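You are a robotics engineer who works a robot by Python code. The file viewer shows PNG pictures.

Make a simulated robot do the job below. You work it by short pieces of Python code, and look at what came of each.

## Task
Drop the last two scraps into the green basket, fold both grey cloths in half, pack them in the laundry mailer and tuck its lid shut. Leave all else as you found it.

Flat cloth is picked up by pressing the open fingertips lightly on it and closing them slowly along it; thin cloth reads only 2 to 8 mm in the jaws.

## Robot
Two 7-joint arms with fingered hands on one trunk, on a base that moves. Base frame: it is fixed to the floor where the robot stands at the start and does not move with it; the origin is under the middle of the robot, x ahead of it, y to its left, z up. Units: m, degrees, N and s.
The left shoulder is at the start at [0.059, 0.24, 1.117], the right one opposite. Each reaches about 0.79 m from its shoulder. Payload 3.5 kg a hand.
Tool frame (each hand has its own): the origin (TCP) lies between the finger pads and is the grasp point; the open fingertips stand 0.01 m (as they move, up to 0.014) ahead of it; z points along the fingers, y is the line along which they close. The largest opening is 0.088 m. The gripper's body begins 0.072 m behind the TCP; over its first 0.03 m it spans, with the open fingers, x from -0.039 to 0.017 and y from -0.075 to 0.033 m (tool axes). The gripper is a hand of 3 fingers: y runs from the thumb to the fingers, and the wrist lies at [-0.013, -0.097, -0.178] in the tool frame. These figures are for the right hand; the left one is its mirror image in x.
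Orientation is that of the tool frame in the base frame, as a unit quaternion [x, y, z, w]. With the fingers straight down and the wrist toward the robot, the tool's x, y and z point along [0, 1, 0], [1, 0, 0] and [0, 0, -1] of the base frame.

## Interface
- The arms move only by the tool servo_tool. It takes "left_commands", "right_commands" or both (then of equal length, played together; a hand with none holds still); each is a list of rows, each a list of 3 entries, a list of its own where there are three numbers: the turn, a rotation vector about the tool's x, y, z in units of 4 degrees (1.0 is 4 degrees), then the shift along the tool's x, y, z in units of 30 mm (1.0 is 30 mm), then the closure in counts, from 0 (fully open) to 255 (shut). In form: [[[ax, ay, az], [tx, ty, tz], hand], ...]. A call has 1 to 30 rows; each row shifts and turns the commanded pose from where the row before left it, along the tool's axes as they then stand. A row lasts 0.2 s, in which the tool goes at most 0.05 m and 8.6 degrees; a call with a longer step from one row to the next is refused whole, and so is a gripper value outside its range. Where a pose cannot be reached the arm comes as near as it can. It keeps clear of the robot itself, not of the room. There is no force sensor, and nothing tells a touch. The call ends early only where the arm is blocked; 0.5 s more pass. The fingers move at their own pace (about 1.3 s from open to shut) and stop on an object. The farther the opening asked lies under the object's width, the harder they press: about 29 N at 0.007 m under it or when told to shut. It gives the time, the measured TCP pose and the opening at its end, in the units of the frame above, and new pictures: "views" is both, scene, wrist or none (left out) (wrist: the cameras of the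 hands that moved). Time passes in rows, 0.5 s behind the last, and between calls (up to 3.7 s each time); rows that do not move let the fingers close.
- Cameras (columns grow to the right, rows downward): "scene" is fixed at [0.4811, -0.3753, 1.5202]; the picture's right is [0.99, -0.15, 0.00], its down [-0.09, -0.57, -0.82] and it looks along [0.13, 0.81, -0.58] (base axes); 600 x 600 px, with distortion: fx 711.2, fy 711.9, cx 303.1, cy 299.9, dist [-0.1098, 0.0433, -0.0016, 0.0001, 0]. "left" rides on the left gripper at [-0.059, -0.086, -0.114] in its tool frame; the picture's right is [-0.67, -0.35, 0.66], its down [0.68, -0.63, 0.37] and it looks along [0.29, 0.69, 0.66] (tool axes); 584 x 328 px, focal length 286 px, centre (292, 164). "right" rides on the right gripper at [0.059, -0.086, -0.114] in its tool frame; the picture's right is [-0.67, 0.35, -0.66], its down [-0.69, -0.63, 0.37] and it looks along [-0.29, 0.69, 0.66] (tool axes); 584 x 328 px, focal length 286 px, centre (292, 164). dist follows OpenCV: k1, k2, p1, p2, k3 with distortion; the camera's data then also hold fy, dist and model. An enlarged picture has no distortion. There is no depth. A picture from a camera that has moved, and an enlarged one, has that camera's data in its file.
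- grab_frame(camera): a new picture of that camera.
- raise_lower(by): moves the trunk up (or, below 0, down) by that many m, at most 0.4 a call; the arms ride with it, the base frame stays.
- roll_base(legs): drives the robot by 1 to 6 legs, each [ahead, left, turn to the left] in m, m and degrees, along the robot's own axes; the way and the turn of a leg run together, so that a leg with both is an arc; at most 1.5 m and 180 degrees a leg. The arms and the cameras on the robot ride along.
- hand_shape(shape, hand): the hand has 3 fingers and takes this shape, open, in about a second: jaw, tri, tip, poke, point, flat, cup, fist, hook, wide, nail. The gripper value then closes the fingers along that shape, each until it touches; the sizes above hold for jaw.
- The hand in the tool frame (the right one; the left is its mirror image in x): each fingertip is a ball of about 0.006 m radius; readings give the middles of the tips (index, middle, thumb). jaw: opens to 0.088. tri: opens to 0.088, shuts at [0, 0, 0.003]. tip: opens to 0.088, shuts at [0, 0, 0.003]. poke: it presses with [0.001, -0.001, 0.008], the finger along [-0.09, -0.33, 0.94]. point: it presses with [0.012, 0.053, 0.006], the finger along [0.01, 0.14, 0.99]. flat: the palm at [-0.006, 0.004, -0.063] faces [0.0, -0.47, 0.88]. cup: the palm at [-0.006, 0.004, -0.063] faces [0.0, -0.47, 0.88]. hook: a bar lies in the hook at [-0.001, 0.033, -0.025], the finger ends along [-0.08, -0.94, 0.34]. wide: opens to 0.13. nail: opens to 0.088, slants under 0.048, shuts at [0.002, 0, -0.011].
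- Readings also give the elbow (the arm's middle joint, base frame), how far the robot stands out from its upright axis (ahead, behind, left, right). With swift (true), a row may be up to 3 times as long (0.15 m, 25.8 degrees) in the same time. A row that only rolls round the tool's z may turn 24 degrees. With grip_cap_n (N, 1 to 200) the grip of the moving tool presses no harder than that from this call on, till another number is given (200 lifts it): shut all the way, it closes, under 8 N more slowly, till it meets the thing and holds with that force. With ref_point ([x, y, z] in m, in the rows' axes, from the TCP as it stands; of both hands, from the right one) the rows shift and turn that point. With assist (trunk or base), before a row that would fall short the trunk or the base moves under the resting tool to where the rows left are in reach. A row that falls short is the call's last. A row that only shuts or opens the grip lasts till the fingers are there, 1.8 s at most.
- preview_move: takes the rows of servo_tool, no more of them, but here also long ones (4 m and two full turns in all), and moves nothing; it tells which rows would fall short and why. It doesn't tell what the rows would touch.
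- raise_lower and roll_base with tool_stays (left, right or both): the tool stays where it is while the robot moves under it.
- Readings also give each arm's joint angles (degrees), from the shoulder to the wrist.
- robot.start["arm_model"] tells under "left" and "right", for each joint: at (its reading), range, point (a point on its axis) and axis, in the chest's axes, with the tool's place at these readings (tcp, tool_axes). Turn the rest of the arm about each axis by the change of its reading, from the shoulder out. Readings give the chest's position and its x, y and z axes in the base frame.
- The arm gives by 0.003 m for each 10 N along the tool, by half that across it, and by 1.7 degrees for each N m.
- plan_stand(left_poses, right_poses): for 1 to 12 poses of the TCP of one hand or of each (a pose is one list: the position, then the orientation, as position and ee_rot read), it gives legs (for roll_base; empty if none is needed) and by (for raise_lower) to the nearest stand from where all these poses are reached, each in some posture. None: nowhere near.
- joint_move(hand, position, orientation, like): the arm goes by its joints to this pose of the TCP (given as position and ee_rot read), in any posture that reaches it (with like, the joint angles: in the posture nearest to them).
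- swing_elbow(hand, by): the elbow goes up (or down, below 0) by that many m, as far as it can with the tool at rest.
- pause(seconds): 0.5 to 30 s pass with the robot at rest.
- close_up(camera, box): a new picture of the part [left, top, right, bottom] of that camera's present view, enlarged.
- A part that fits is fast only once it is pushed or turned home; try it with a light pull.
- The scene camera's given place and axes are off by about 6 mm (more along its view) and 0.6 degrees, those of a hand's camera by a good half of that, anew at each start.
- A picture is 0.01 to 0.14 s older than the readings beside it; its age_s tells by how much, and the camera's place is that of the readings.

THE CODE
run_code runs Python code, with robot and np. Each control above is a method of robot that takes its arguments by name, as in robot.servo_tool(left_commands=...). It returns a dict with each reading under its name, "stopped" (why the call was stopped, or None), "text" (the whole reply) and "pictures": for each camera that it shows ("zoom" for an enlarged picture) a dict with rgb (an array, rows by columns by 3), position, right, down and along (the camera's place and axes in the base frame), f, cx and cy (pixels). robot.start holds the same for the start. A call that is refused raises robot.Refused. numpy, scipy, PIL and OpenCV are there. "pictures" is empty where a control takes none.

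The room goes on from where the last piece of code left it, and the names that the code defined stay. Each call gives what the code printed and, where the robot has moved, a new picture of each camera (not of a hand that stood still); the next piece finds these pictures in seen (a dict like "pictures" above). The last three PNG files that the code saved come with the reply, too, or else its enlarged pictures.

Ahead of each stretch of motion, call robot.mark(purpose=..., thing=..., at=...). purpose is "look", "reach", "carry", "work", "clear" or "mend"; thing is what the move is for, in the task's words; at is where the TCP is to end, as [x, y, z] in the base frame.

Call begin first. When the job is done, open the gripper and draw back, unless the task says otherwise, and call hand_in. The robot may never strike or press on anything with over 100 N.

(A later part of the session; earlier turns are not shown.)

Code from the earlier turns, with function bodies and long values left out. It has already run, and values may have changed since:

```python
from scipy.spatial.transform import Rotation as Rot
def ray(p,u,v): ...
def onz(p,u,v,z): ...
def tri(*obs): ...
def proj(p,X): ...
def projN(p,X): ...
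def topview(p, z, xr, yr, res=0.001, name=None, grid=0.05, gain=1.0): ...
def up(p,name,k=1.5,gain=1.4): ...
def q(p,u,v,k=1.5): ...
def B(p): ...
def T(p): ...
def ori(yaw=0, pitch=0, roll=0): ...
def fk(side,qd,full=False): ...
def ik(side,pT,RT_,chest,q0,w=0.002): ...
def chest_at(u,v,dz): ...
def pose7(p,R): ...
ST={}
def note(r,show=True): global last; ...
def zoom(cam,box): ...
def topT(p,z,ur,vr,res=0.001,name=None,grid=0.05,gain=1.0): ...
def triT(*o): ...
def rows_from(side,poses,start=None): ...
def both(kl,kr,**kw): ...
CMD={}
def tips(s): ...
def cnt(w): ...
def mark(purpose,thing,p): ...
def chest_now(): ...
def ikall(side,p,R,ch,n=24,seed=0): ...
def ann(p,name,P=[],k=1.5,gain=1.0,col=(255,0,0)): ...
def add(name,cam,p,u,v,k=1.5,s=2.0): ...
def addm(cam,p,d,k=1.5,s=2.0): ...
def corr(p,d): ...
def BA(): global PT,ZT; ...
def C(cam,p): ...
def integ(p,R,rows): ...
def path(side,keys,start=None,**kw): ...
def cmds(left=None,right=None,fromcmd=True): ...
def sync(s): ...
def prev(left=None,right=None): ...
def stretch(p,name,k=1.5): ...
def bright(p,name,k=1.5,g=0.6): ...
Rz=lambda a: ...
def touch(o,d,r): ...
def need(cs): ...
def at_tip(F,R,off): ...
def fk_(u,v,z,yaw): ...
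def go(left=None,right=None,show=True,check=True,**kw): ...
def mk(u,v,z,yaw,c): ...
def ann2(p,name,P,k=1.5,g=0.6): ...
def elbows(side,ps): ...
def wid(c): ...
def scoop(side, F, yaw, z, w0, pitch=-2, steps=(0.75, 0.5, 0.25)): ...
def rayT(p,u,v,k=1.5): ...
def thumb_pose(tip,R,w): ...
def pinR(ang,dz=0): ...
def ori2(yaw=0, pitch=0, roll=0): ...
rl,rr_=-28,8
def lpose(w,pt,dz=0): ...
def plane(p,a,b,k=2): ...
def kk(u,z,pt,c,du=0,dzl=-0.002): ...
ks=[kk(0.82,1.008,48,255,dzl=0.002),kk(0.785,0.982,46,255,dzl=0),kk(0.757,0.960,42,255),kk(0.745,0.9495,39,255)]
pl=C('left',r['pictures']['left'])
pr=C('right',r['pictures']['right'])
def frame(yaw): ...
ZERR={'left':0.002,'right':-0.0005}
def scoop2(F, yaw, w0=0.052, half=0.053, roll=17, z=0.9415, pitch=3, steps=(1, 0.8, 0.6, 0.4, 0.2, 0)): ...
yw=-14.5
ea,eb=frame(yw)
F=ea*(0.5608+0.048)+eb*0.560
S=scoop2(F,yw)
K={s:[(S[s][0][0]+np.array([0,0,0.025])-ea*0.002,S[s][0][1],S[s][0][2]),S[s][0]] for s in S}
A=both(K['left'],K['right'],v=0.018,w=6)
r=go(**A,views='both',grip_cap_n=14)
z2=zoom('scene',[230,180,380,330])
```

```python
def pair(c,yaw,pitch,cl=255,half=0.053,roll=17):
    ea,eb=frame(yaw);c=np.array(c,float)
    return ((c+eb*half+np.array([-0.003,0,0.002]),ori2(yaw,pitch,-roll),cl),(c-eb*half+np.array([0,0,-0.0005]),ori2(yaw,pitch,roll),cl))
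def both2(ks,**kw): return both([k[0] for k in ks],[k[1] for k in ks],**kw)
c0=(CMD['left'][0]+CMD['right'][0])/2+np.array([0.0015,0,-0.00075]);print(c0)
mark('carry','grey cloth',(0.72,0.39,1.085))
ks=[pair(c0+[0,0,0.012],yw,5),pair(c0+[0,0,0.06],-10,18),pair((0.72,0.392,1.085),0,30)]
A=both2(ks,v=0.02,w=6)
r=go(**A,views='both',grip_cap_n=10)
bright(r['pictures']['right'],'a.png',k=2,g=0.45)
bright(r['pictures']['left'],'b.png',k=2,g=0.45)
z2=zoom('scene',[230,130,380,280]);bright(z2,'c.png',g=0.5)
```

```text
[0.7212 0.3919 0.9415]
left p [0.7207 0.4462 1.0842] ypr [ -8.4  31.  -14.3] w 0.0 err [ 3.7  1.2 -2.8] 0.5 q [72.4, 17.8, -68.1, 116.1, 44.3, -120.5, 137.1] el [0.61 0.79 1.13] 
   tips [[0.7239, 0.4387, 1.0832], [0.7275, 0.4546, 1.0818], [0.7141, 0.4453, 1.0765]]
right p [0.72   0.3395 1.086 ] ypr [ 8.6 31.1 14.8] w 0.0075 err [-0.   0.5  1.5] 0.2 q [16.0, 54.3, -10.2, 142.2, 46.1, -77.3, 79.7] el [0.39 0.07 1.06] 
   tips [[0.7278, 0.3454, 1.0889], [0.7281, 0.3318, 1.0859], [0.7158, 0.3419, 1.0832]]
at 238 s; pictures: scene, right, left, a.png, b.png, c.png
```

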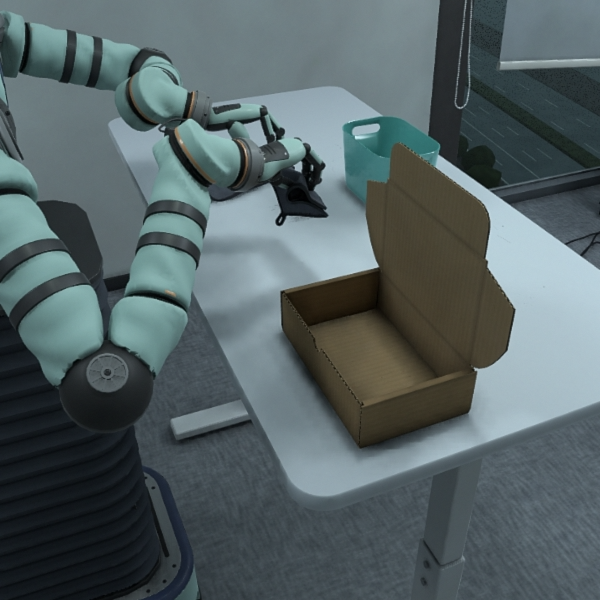

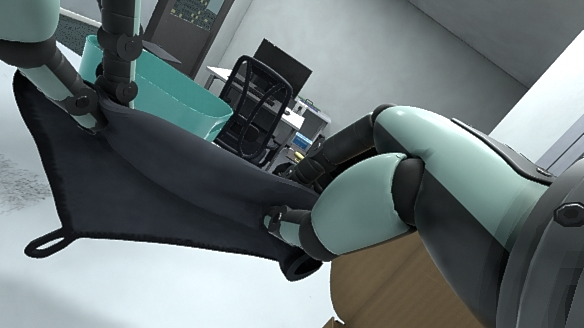

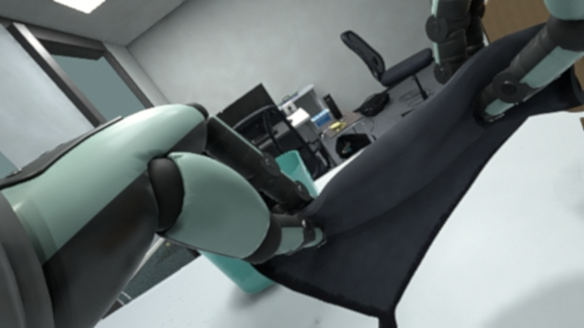

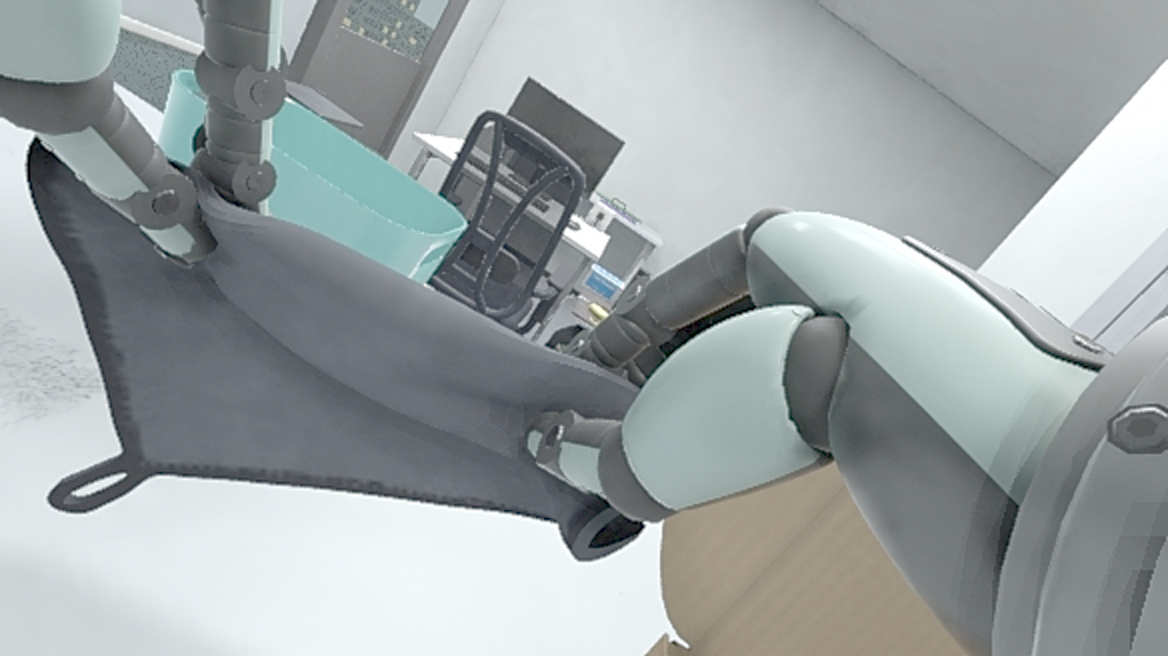

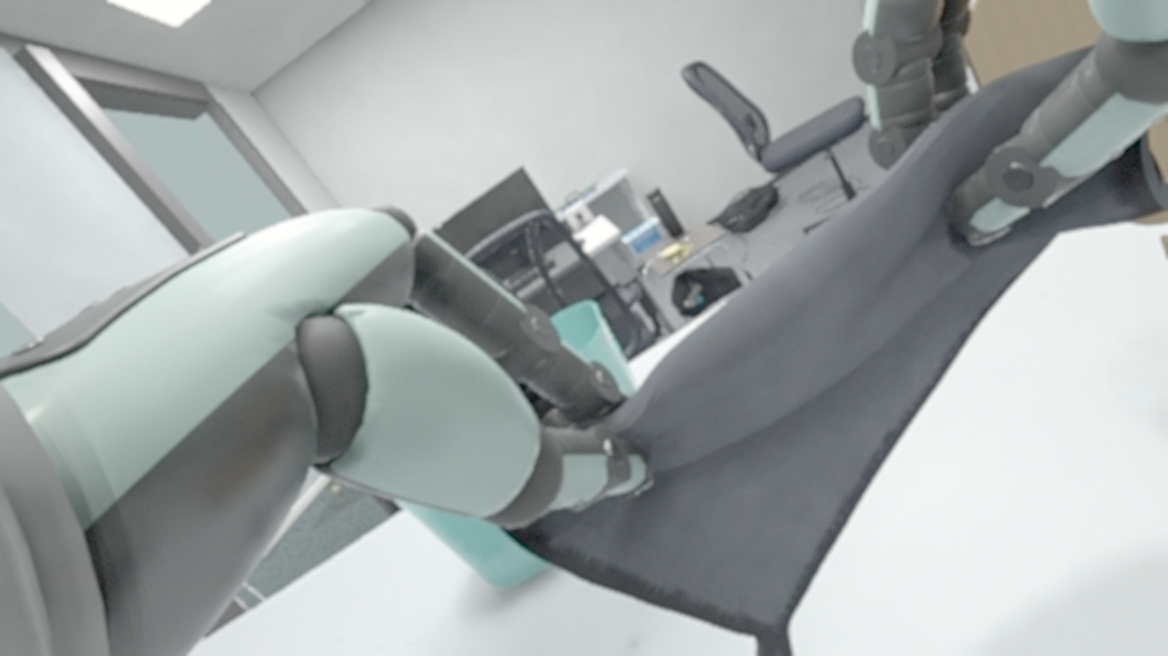

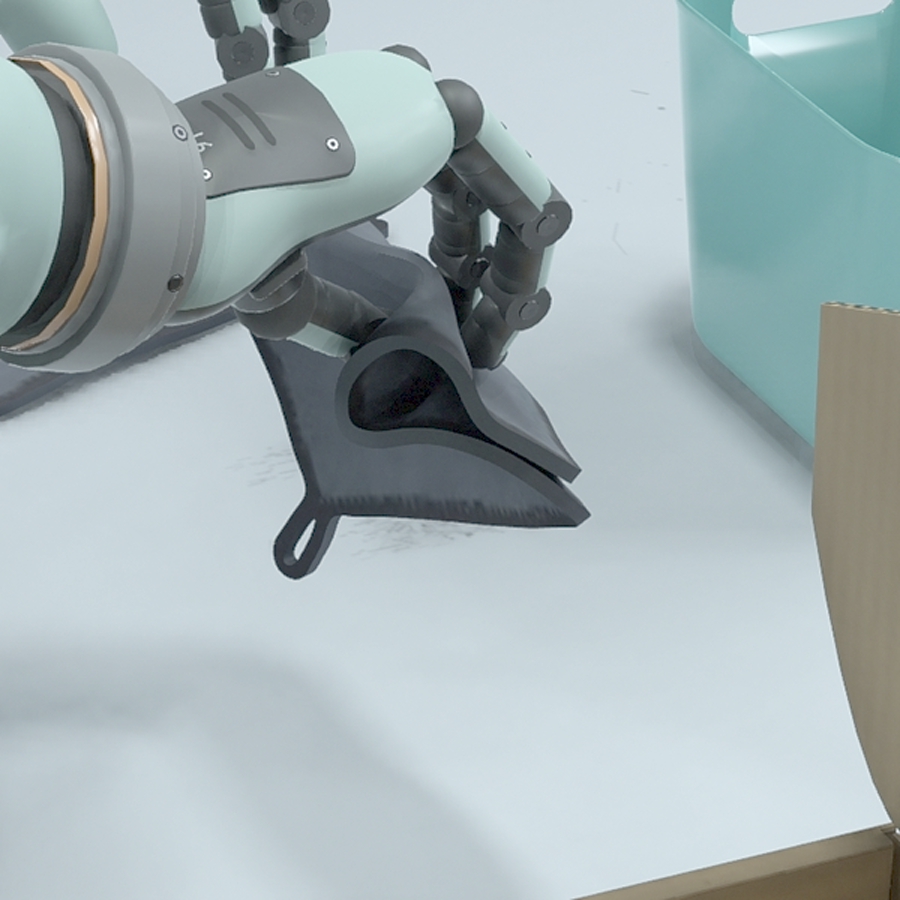

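```python
pr=C('right',r['pictures']['right']);pl=C('left',r['pictures']['left']);ps=C('scene',z2)
print('corner',triT(q(pr,133,465,2),q(pl,772,630,2),q(ps,320,503)))
print('looptip',triT(q(pr,52,503,2),q(ps,290,578)))
print('creaseR',triT(q(pr,588,557,2),q(ps,342,420)))
o1,n1=plane(pr,(200,474),(540,516));o2,n2=plane(ps,(360,516),(560,526),1.5)
for v in (0.32,0.36,0.40,0.44):
    M=np.array([n1[[0,2]],n2[[0,2]]]);b=np.array([n1@o1-n1[1]*v,n2@o2-n2[1]*v]);print(v,np.linalg.solve(M,b).round(3))
o,e=rayT(ps,590,518)
for v in (0.31,0.32,0.33): print((o+e*(v-o[1])/e[1]).round(3))
o1,n1=plane(pr,(50,225),(118,420));o2,n2=plane(pl,(540,557),(740,630))
for zz in (1.02,1.04,1.06,1.08):
    M=np.array([n1[:2],n2[:2]]);b=np.array([n1@o1-n1[2]*zz,n2@o2-n2[2]*zz]);print(zz,np.linalg.solve(M,b).round(3))
```

```text
corner (array([0.7291, 0.4423, 0.9912]), [0.0021, 0.0017, 0.0011])
looptip (array([0.7294, 0.4635, 0.9586]), [0.0005, 0.0005])
creaseR (array([0.6908, 0.3252, 1.0771]), [0.0012, 0.0012])
0.32 [0.753 1.039]
0.36 [0.747 1.022]
0.4 [0.741 1.005]
0.44 [0.735 0.988]
[0.747 0.31  1.048]
[0.752 0.32  1.042]
[0.756 0.33  1.036]
1.02 [0.719 0.454]
1.04 [0.712 0.46 ]
1.06 [0.704 0.465]
1.08 [0.696 0.47 ]
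at 238 s; pictures: none, as the robot has not moved
```

```python
mark('carry','grey cloth',(0.71,0.12,1.135))
A=both2([pair((0.725,0.36,1.137),0,38)],v=0.025,w=6)
r=go(**A)
oldp={s:(ST[s]['p'].copy(),ST[s]['R'].copy(),CMD[s][0].copy(),CMD[s][1].copy()) for s in ('left','right')}
b0=last['robot x, y, heading'];print(b0)
r=robot.roll_base(legs=[[-0.015,-0.24,0]]);note(r)
b1=r['robot x, y, heading']
def ride(b0,b1):
    Rz=Rot.from_euler('z',b1[2]-b0[2],degrees=True).as_matrix()
    o0=T([b0[0],b0[1],0]);o1=T([b1[0],b1[1],0])
    for s in ('left','right'):
        CMD[s]=(o1+Rz@(CMD[s][0]-o0),Rz@CMD[s][1]);print(s,'cmd',CMD[s][0].round(4),'err',((ST[s]['p']-CMD[s][0])*1000).round(1))
ride(b0,b1)
pr=C('right',robot.grab_frame(camera='right')['pictures']['right']);pl=C('left',robot.grab_frame(camera='left')['pictures']['left'])
bright(pr,'a.png',k=2,g=0.55);bright(pl,'b.png',k=2,g=0.55)
z2=zoom('scene',[270,160,530,460]);bright(z2,'c.png',g=0.6)
```

```text
left p [0.7261 0.4133 1.1363] ypr [-10.7  39.  -12.8] w 0.0 err [ 4.1  0.3 -2.7] 0.5 q [79.2, 13.0, -67.1, 111.6, 42.5, -123.0, 136.4] el [0.62 0.75 1.16] 
   tips [[0.7283, 0.4066, 1.1368], [0.7333, 0.4216, 1.1349], [0.7206, 0.4136, 1.1279]]
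right p [0.7255 0.3086 1.1378] ypr [10.6 38.8 13.3] w 0.0076 err [0.5 1.6 1.3] 0.5 q [13.4, 59.7, 0.0, 142.5, 48.2, -69.3, 75.5] el [0.38 0.05 1.08] 
   tips [[0.7329, 0.3145, 1.1417], [0.7336, 0.3009, 1.1388], [0.7217, 0.3109, 1.1344]]
[0.1374, 0.5976, 13.5]
left p [0.7096 0.1702 1.1361] yaw,pitch,roll [-11.1  39.1 -12.8] w 0.0 q [79.2, 13.1, -67.0, 111.7, 42.5, -122.8, 136.4] el [0.6  0.51 1.16]
right p [0.7076 0.0659 1.1372] yaw,pitch,roll [10.1 39.  13.5] w 0.0076 q [13.2, 59.4, 0.0, 142.5, 47.8, -69.0, 75.4] el [ 0.36 -0.19  1.08]
t 241.3 stopped None base uv [0.259 0.313] 13.0 chest [0.252 0.308 1.223]
left cmd [0.7047 0.1736 1.139 ] err [ 4.9 -3.4 -2.9]
right cmd [0.7067 0.0676 1.1365] err [ 0.9 -1.7  0.7]
at 241 s; pictures: scene, right, left, a.png, b.png, c.png
```

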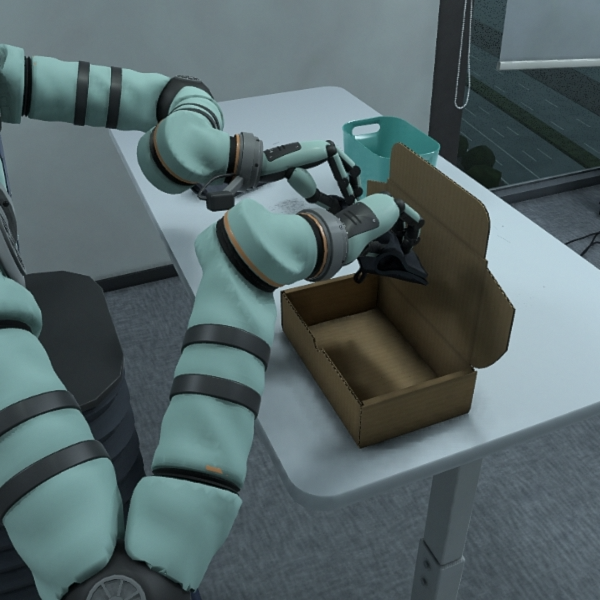

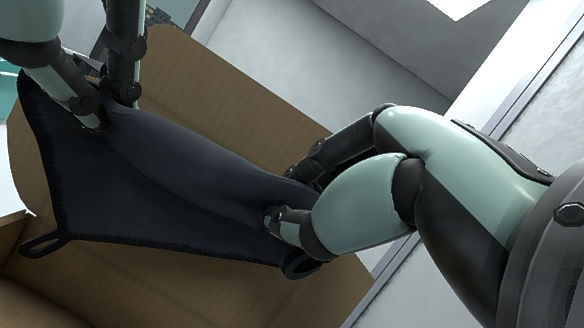

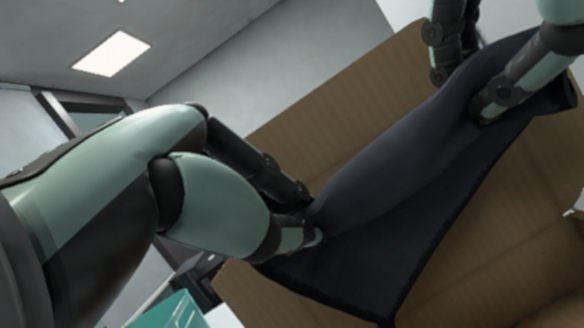

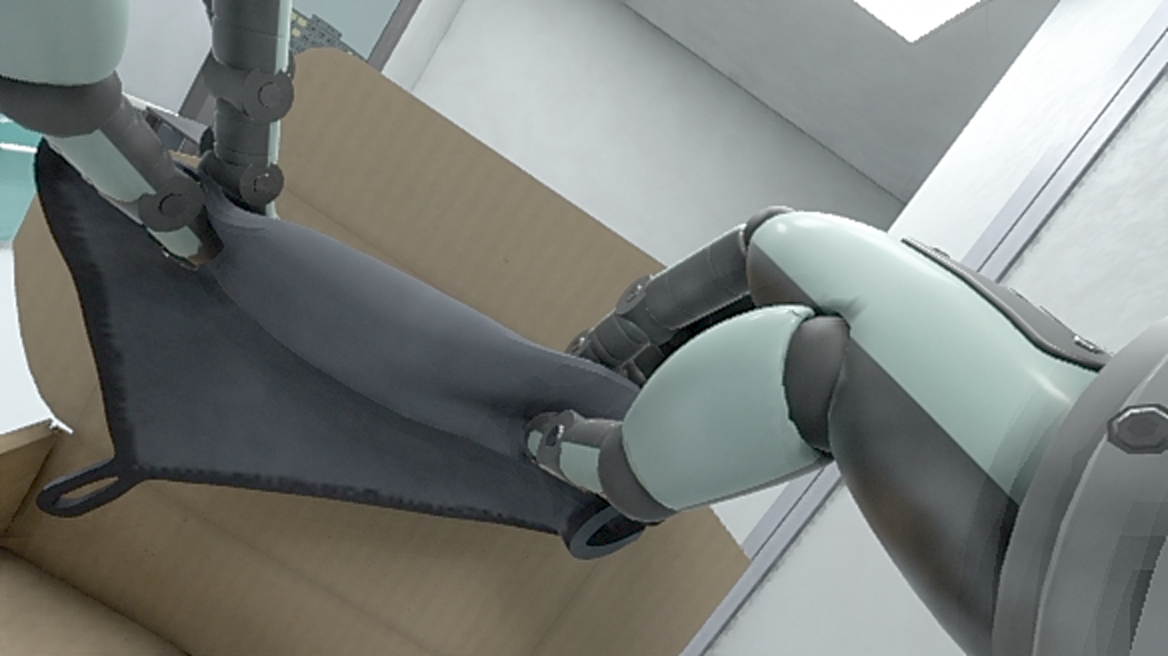

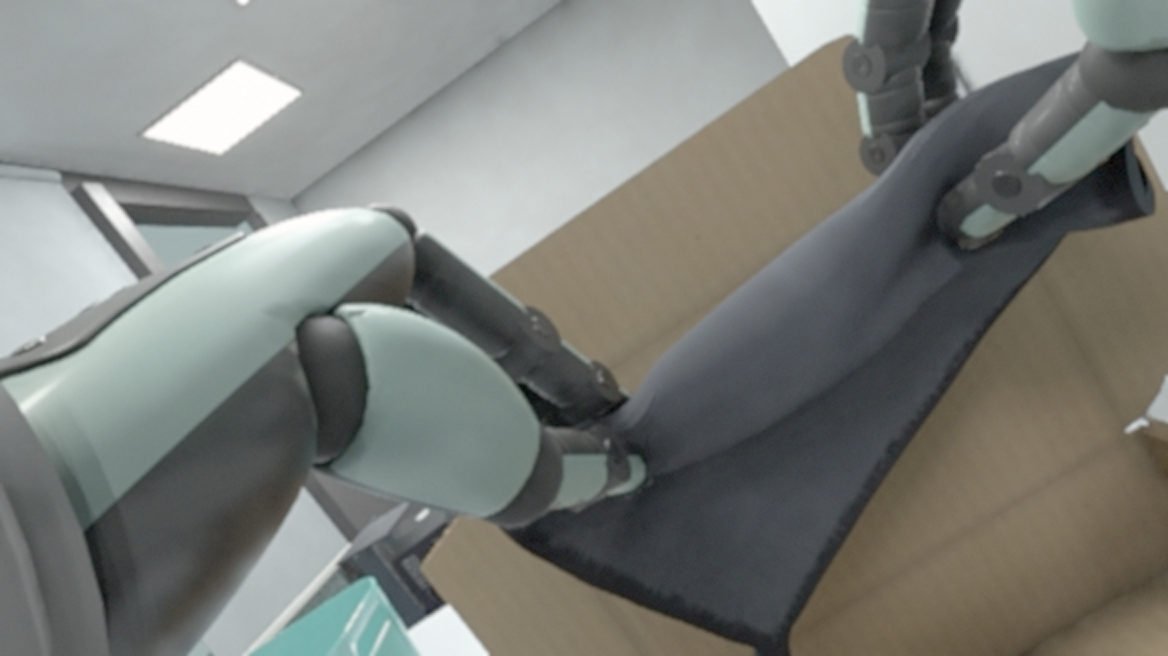

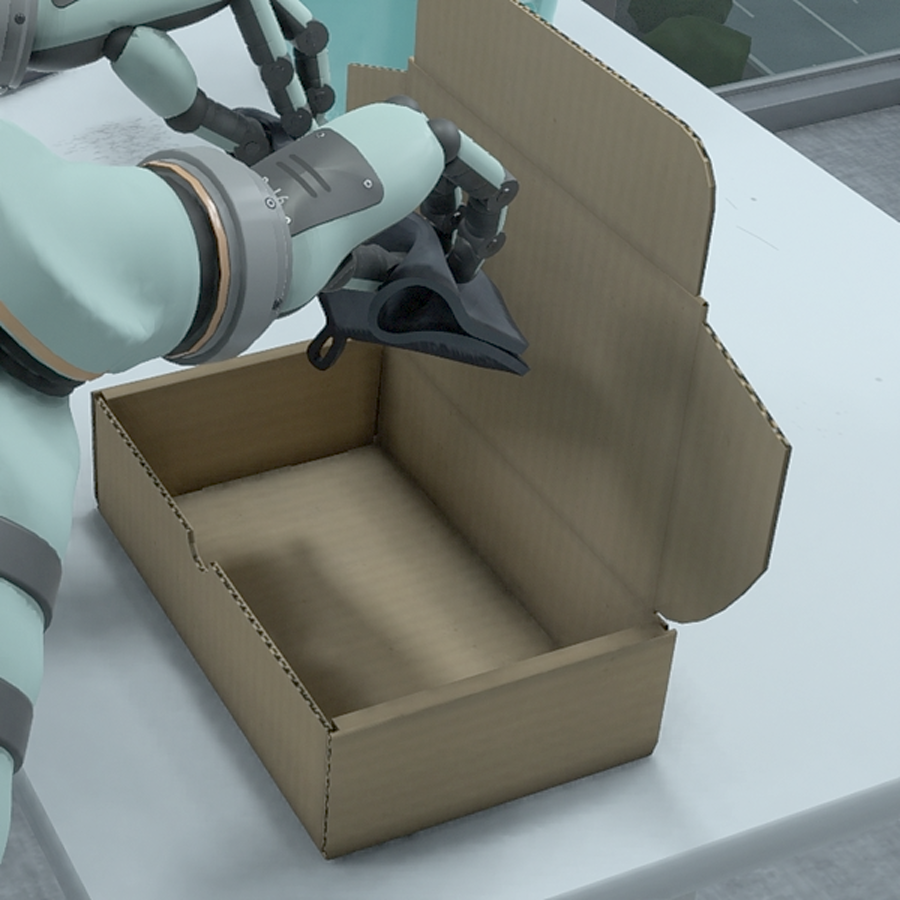

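```python
ps=C('scene',z2)
print('BL rim',triT(q(pr,52,421,2),q(ps,384,337)))
print('BR rim',triT(q(pl,1146,424,2),q(ps,664,622)))
print('BL floor',triT(q(pr,3,543,2),q(ps,376,440)))
print('looptip',triT(q(pr,40,505,2),q(ps,320,369)),'corner',triT(q(pr,130,468,2),q(pl,772,635,2)))
for nm,(u,v),zz in [('FL rim',(93,392),0.994),('FR rim',(330,729),0.994),('BR rim outer',(676,630),0.994),('FR foot',(326,857),0.929),('BR foot',(652,754),0.929),('FL foot',(97,503),0.929),('BL floor',(376,440),0.932),('floorback',(555,643),0.932),('floorleft',(178,495),0.932),('notch',(202,568),0.985)]:
    print(nm,T(onz(*q(ps,u,v),zz)).round(4))
```

```text
BL rim (array([0.793 , 0.2386, 0.9877]), [0.0025, 0.0025])
BR rim (array([0.7865, 0.0044, 0.9944]), [0.0009, 0.0009])
BL floor (array([0.7856, 0.2284, 0.9346]), [0.0003, 0.0003])
looptip (array([0.7349, 0.1929, 1.0105]), [0.0001, 0.0001]) corner (array([0.7234, 0.1681, 1.0501]), [0.0012, 0.0012])
FL rim [0.6462 0.2395 0.994 ]
FR rim [0.6446 0.0044 0.994 ]
BR rim outer [ 0.7894 -0.0003  0.994 ]
FR foot [0.6449 0.0033 0.929 ]
BR foot [0.7885 0.0003 0.929 ]
FL foot [0.6475 0.2431 0.929 ]
BL floor [0.7871 0.2312 0.932 ]
floorback [0.7868 0.0703 0.932 ]
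floorleft [0.6828 0.2298 0.932 ]
notch [0.6445 0.1169 0.985 ]
at 241 s; pictures: none, as the robot has not moved
```

```python
mark('carry','grey cloth',(0.702,0.119,0.95))
def pairb(u,z,pt,cl=255,yaw=0,v=0.119,dl=0.0):
    a,b=pair((u,v,z),yaw,pt,cl);return ((a[0]+np.array([-0.001+dl,0.001,0.0005]),a[1],a[2]),b)
A=both2([pairb(0.722,1.09,44,yaw=-2),pairb(0.728,1.056,45,yaw=-3),pairb(0.716,1.03,39,yaw=-1),pairb(0.706,1.005,28)],v=0.016,w=5)
r=go(**A,views='both')
bright(r['pictures']['right'],'a.png',k=2,g=0.45)
bright(r['pictures']['left'],'b.png',k=2,g=0.45)
z2=zoom('scene',[280,240,480,440]);bright(z2,'c.png',g=0.5)
```

```text
left p [0.7066 0.1713 1.0054] ypr [ -7.9  28.9 -14.3] w 0.0 err [ 4.6 -1.7 -2.1] 0.7 q [71.5, 12.1, -78.5, 104.0, 35.7, -110.8, 141.0] el [0.59 0.52 1.12] 
   tips [[0.7088, 0.1647, 1.0055], [0.7133, 0.1797, 1.0028], [0.6997, 0.1716, 0.9981]]
right p [0.7076 0.065  1.0064] ypr [ 8.3 28.9 15.3] w 0.0069 err [ 1.6 -1.   1.9] 0.5 q [3.9, 52.8, -10.7, 133.4, 36.7, -57.0, 66.9] el [ 0.32 -0.17  1.03] 
   tips [[0.7155, 0.0708, 1.0091], [0.7158, 0.0573, 1.0059], [0.7026, 0.0669, 1.0032]]
at 244 s; pictures: scene, right, left, a.png, b.png, c.png
```

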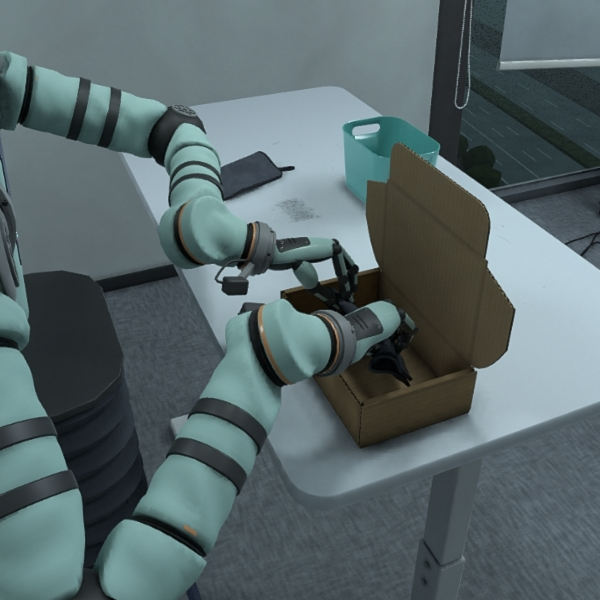

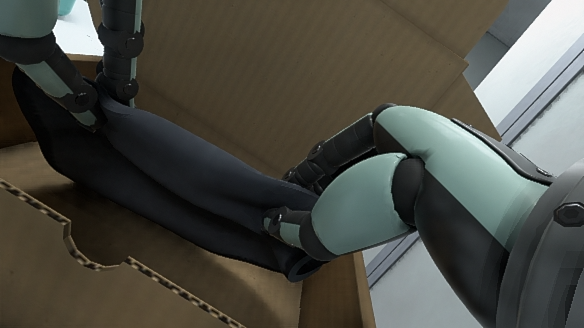

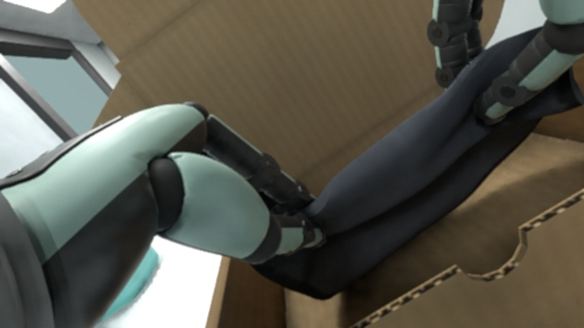

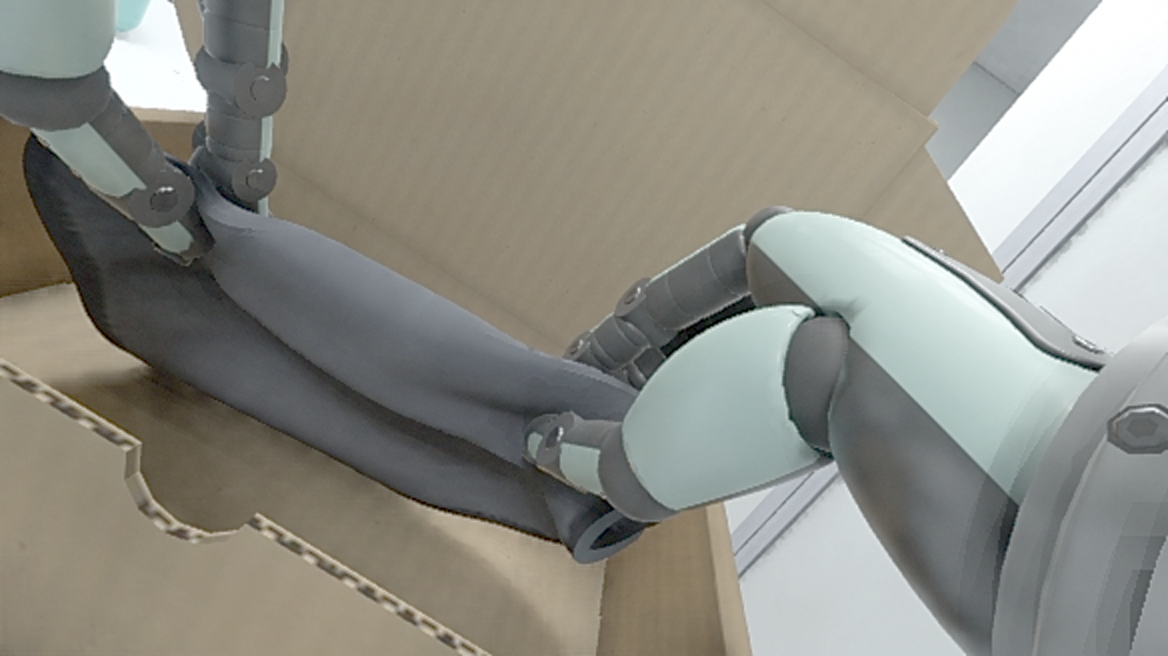

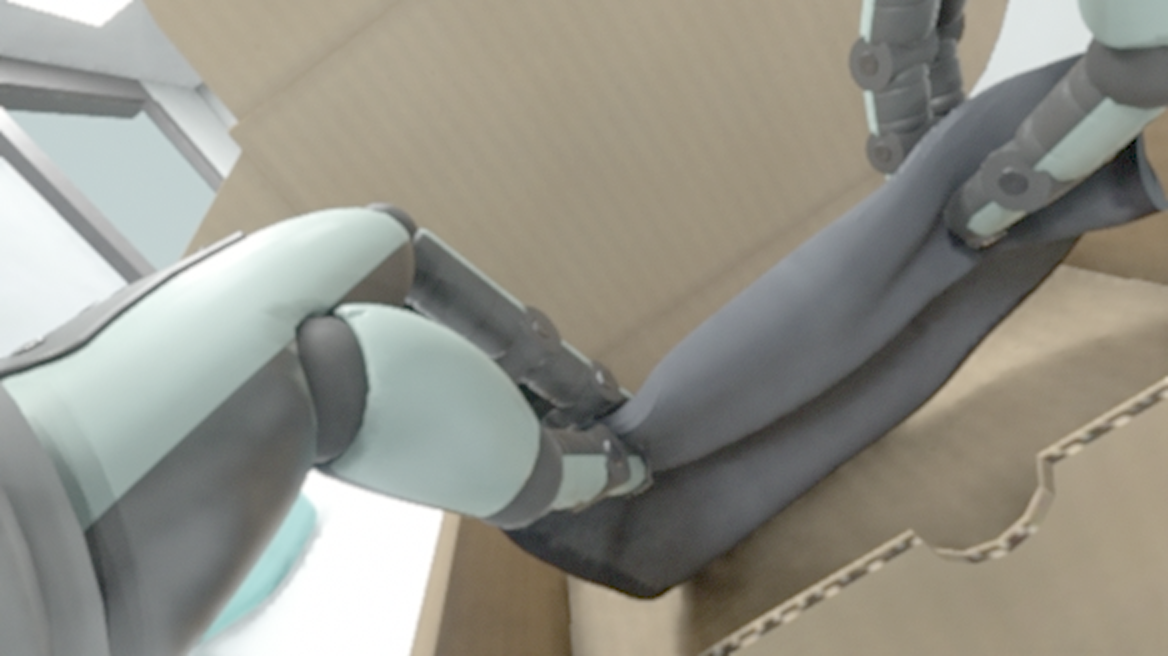

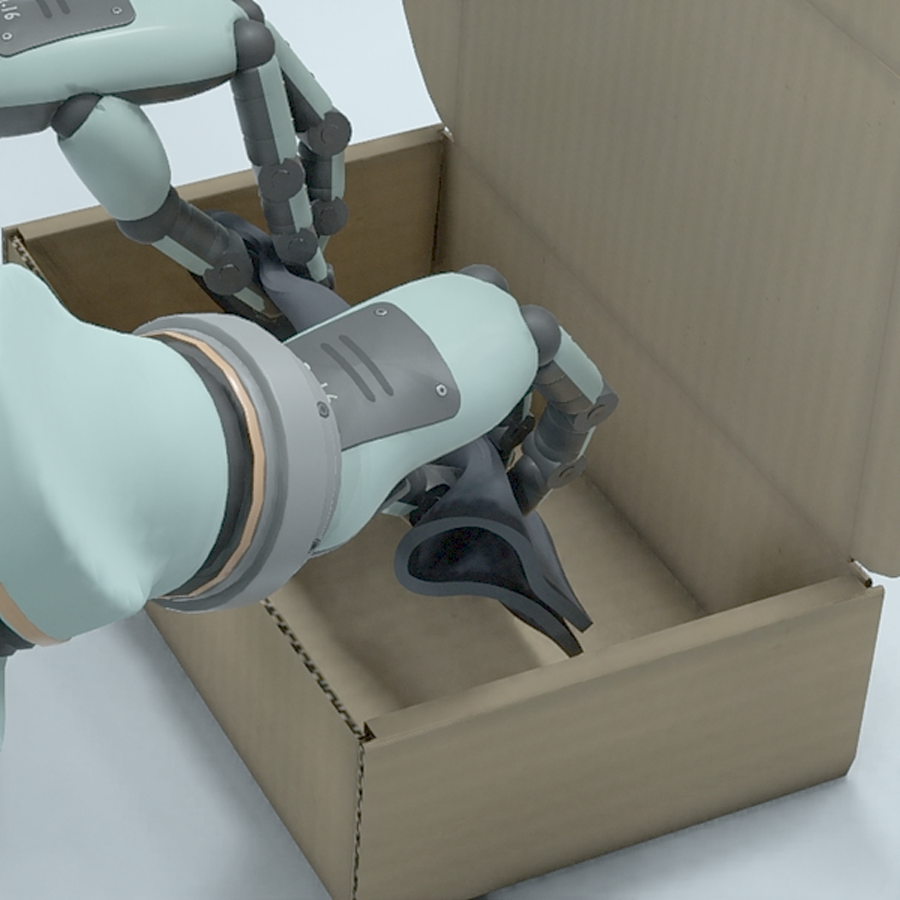

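```python
A=both2([pairb(0.703,0.98,14),pairb(0.703,0.953,3)],v=0.012,w=5)
for k in [pairb(0.703,0.951,0,cnt(.012)),pairb(0.703,0.951,-2,cnt(.024)),pairb(0.703,0.952,-4,cnt(.036)),pairb(0.702,0.957,-5,cnt(.042)),pairb(0.702,0.967,-5,cnt(.045)),pairb(0.702,0.985,-3,cnt(.047)),pairb(0.702,1.01,0,cnt(.05)),pairb(0.702,1.035,3,cnt(.05)),pairb(0.702,1.05,5,cnt(.05))]:
    A['left'].append(k[0]);A['right'].append(k[1])
print(prev(**A))
n=len(A['left'])-6
r=go(left=A['left'][:n],right=A['right'][:n])
mark('clear','grey cloth',(0.702,0.119,1.05))
r=go(left=A['left'][n:],right=A['right'][n:],views='both')
bright(r['pictures']['right'],'a.png',k=2,g=0.45)
bright(r['pictures']['left'],'b.png',k=2,g=0.45)
z2=zoom('scene',[280,240,480,440]);bright(z2,'c.png',g=0.5)
```

```text
True
left p [0.7047 0.1716 0.9532] ypr [  1.2  -4.2 -16.4] w 0.0335 err [ 5.7 -1.4 -1.3] 0.5 q [70.5, 12.4, -69.0, 92.4, 62.0, -96.9, 126.5] el [0.59 0.52 1.11] 
   tips [[0.7285, 0.1653, 0.9509], [0.7288, 0.1797, 0.9458], [0.6806, 0.1706, 0.9528]]
right p [0.7029 0.0642 0.9519] ypr [-1.  -4.4 16.9] w 0.034 err [-0.1 -1.8  0.4] 0.4 q [22.6, 60.1, -22.9, 120.4, 73.7, -79.7, 74.6] el [ 0.4  -0.18  1.08] 
   tips [[0.7264, 0.0703, 0.9476], [0.7258, 0.0567, 0.9447], [0.6776, 0.0643, 0.9511]]
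left p [0.7015 0.1698 1.0494] ypr [ -1.5   5.1 -16.5] w 0.0488 err [ 3.5 -3.2 -3.1] 0.5 q [79.2, 14.6, -64.9, 101.6, 68.6, -110.4, 135.1] el [0.6  0.52 1.16] 
   tips [[0.7328, 0.1647, 1.0505], [0.7333, 0.1776, 1.0461], [0.6708, 0.1689, 1.0448]]
right p [0.7021 0.0639 1.0492] ypr [ 1.5  5.1 17.1] w 0.0498 err [ 0.1 -2.1 -0.3] 0.2 q [26.1, 68.7, -15.4, 130.0, 78.7, -81.7, 81.6] el [ 0.4  -0.2   1.13] 
   tips [[0.7331, 0.0701, 1.0496], [0.7339, 0.0564, 1.0456], [0.6702, 0.0642, 1.043]]
at 249 s; pictures: scene, right, left, a.png, b.png, c.png
```

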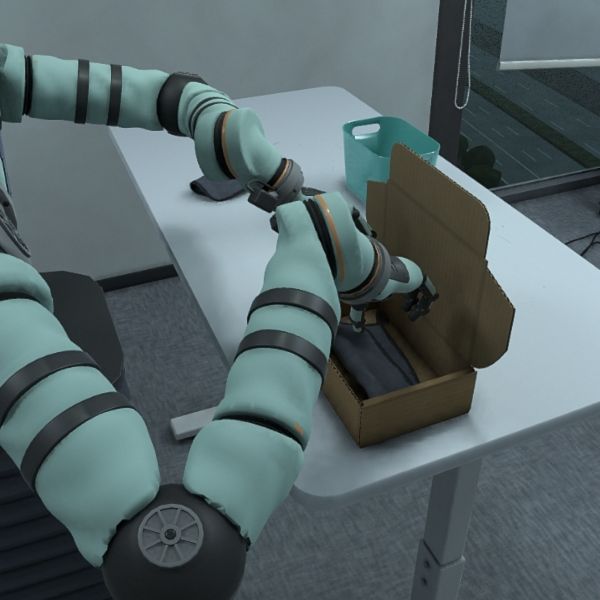

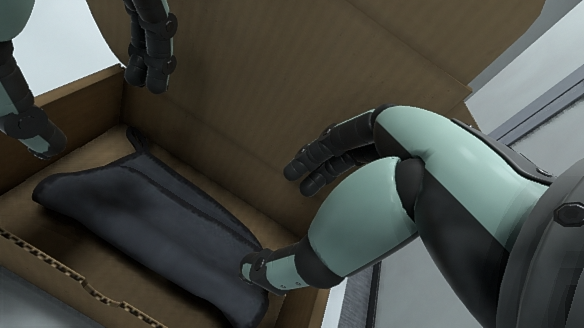

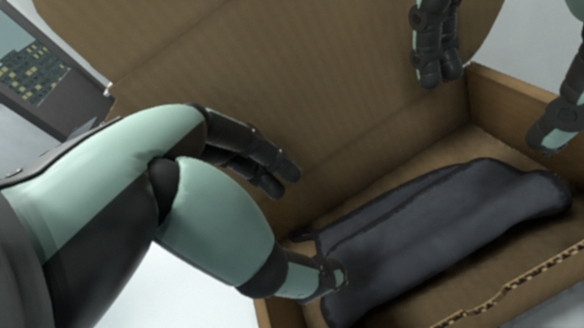

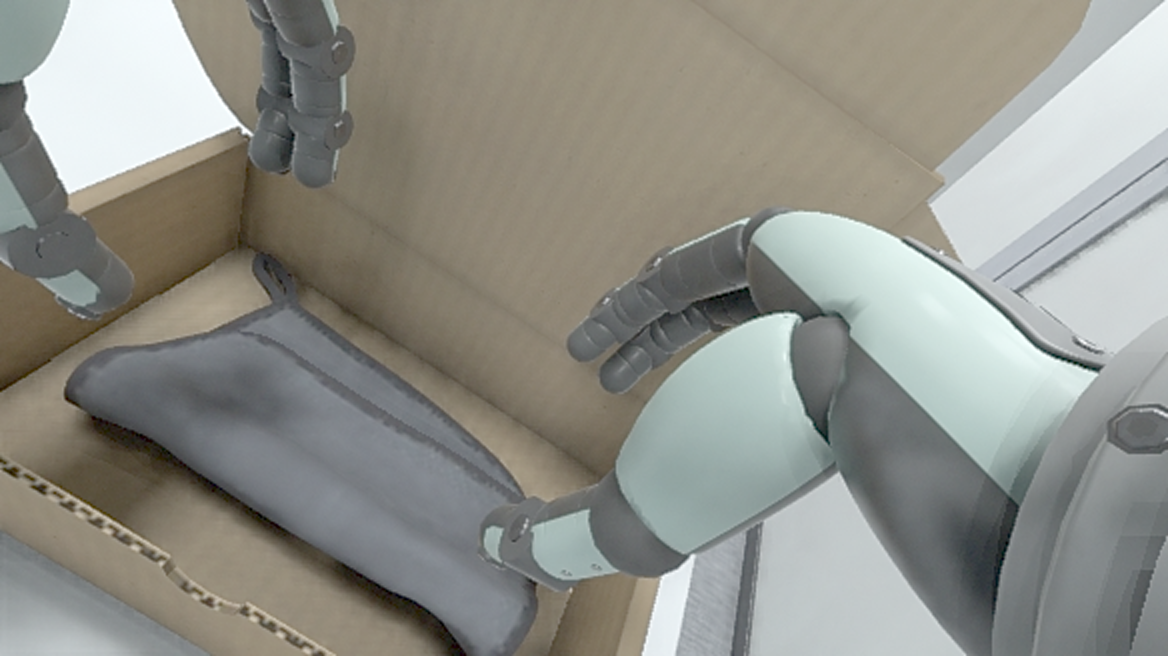

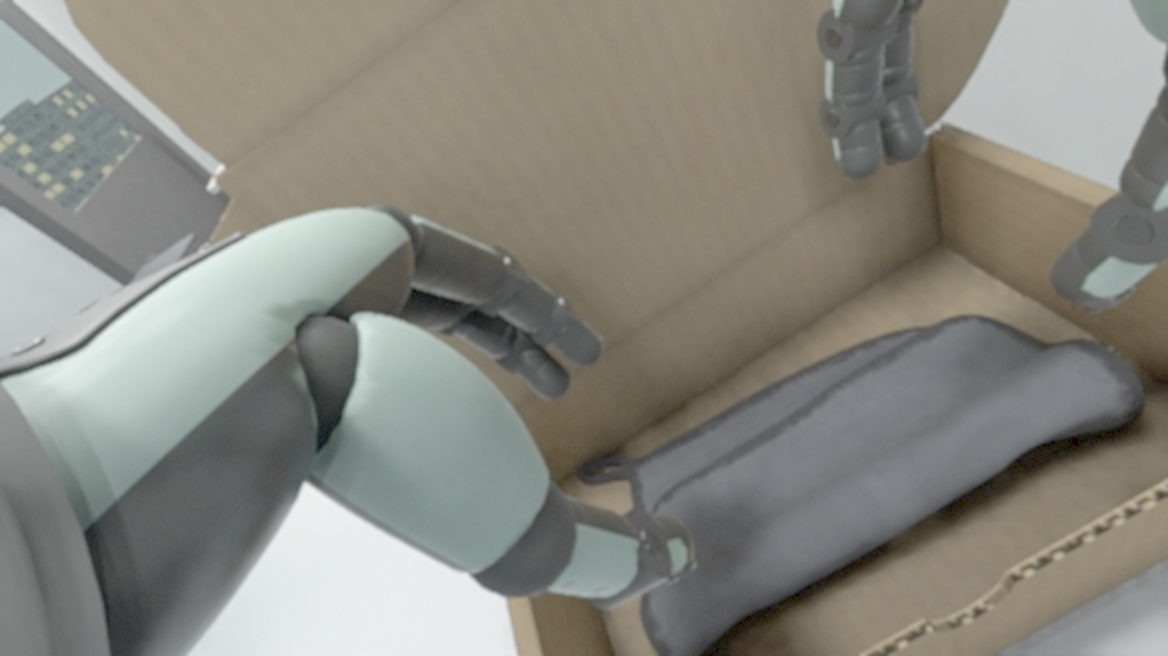

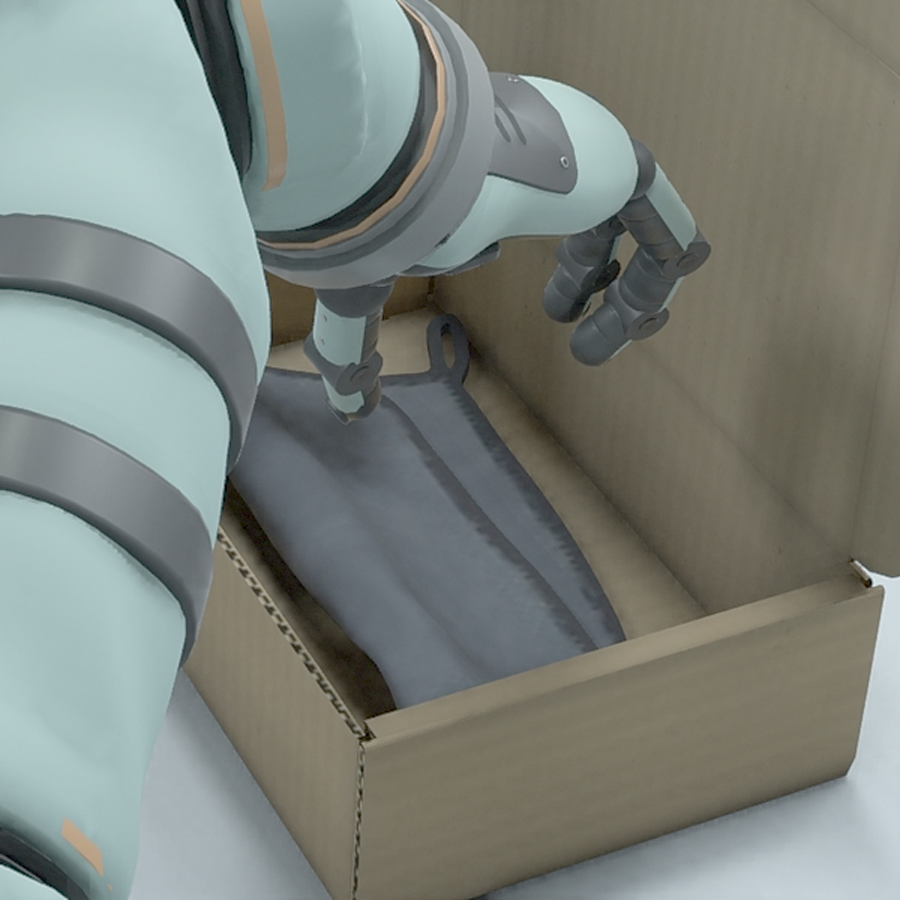

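```python
pr=C('right',r['pictures']['right']);pl=C('left',r['pictures']['left'])
topT(pr,0.938,(0.63,0.81),(-0.01,0.25),0.0003,'a.png',0.02,2.2)
topT(pl,0.938,(0.63,0.81),(-0.01,0.25),0.0003,'b.png',0.02,2.2)
z2=zoom('scene',[180,130,300,250]);bright(z2,'c.png',g=0.5)
```

```text
at 249 s; pictures: a.png, b.png, c.png
```

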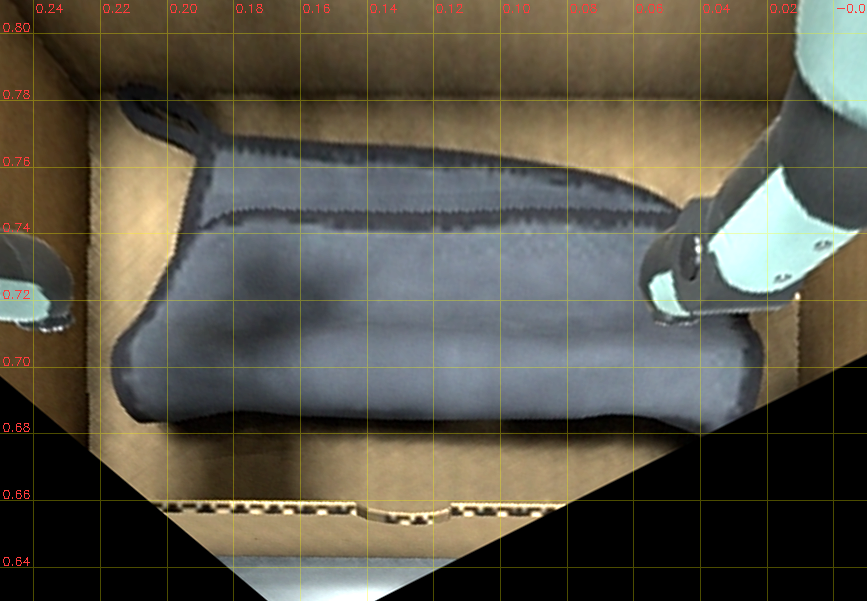

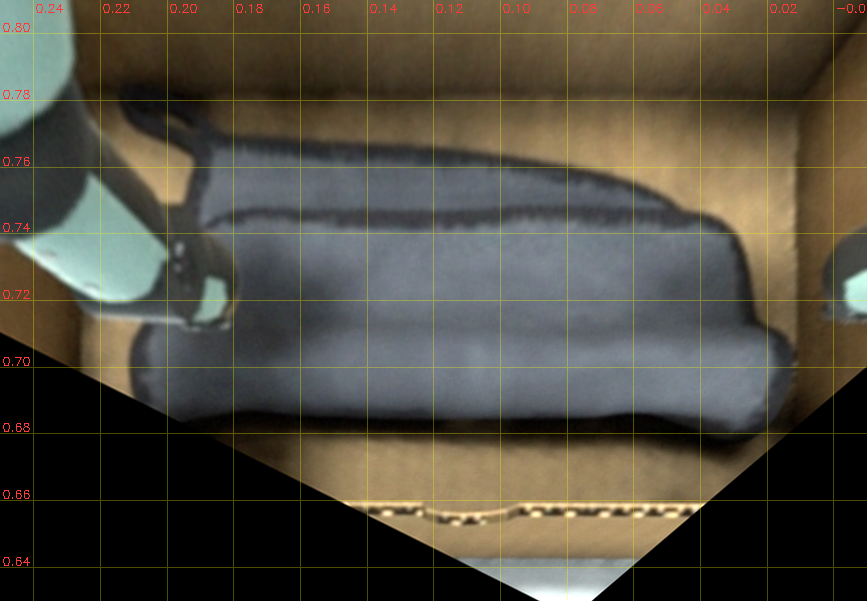

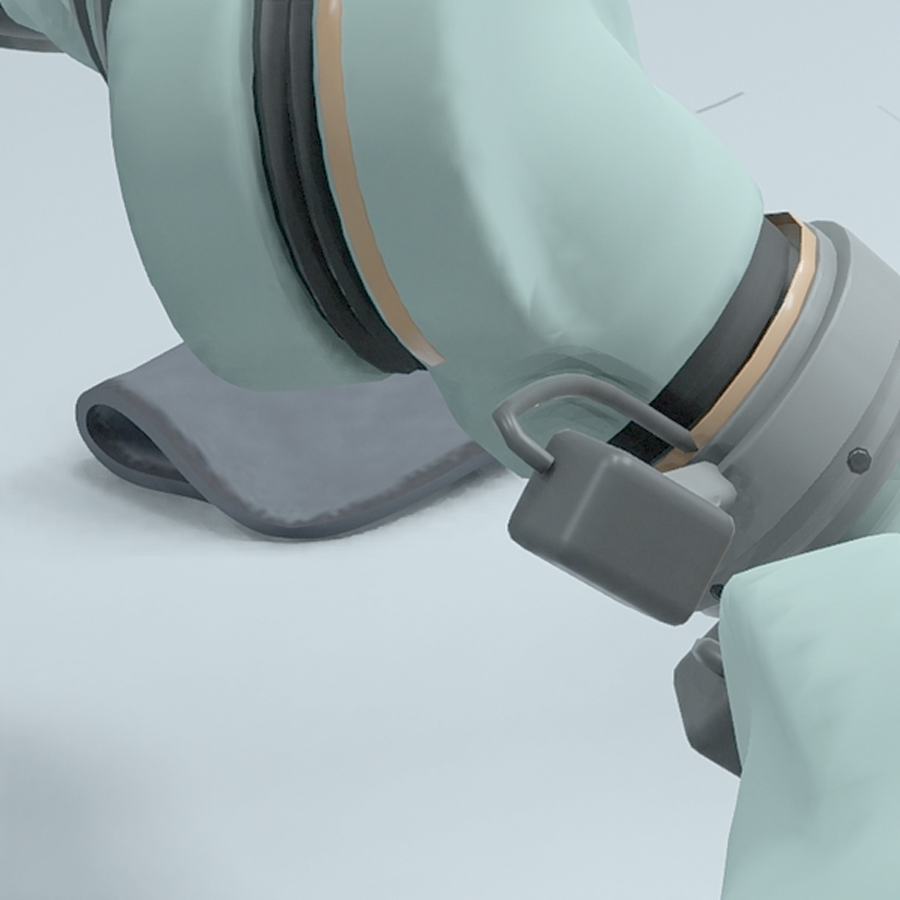

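```python
ea1,eb1=frame(-55);F1=np.array([0.778,0.706,0.9435]);R1=ori2(-55,3,-10)
def sc1(F,ea,R,w0,k): return (F-ea*(max(w0*k,0.005)/2+0.0062),R,cnt(w0*k) if k>0 else 255)
s0=sc1(F1,ea1,R1,0.054,1)
mark('reach','grey cloth',s0[0])
KL=[((0.70,0.30,1.075),ori2(-8,4,-16),None),((0.72,0.58,1.06),ori2(-35,4,-12),None),(s0[0]+np.array([-0.005,-0.005,0.065]),R1,s0[2])]
KR=[((0.695,0.12,1.075),ori2(2,5,17),None),((0.69,0.26,1.075),ori2(6,5,17),None),((0.70,0.38,1.06),ori2(10,5,17),cnt(0.054))]
A=both(KL,KR,v=0.045,w=7)
S=[sc1(F1,ea1,R1,0.054,k) for k in (1,0.5,0)]
print(prev(left=A['left']+path('left',S,start=A['left'][-1],n=4),right=A['right']+[A['right'][-1]]*4))
r=go(**A,views='both')
pl=C('left',r['pictures']['left'])
topT(pl,0.935,(0.62,0.88),(0.58,0.84),0.0003,'b.png',0.02,1.8)
bright(pl,'a.png',k=2,g=0.5)
z2=zoom('scene',[180,130,300,250]);bright(z2,'c.png',g=0.5)
```

```text
True
left p [0.7568 0.7251 1.0075] ypr [-55.1   2.6  -9.9] w 0.052 err [ 2.8 -3.1 -1. ] 0.6 q [39.5, 71.4, -25.6, 70.7, 140.3, -92.9, -25.5] el [0.44 0.81 1.16] 
   tips [[0.771, 0.695, 1.0075], [0.7823, 0.7044, 1.0045], [0.7382, 0.7525, 1.0042]]
right p [0.7002 0.3764 1.0635] ypr [11.7  5.3 16.9] w 0.0532 err [ 0.2 -3.6  3.5] 0.2 q [66.1, 24.4, -52.1, 114.6, 68.5, -107.8, 113.8] el [0.58 0.02 1.12] 
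   tips [[0.7303, 0.3882, 1.0636], [0.7335, 0.3743, 1.0612], [0.6684, 0.3718, 1.0577]]
at 253 s; pictures: scene, right, left, b.png, a.png, c.png
```

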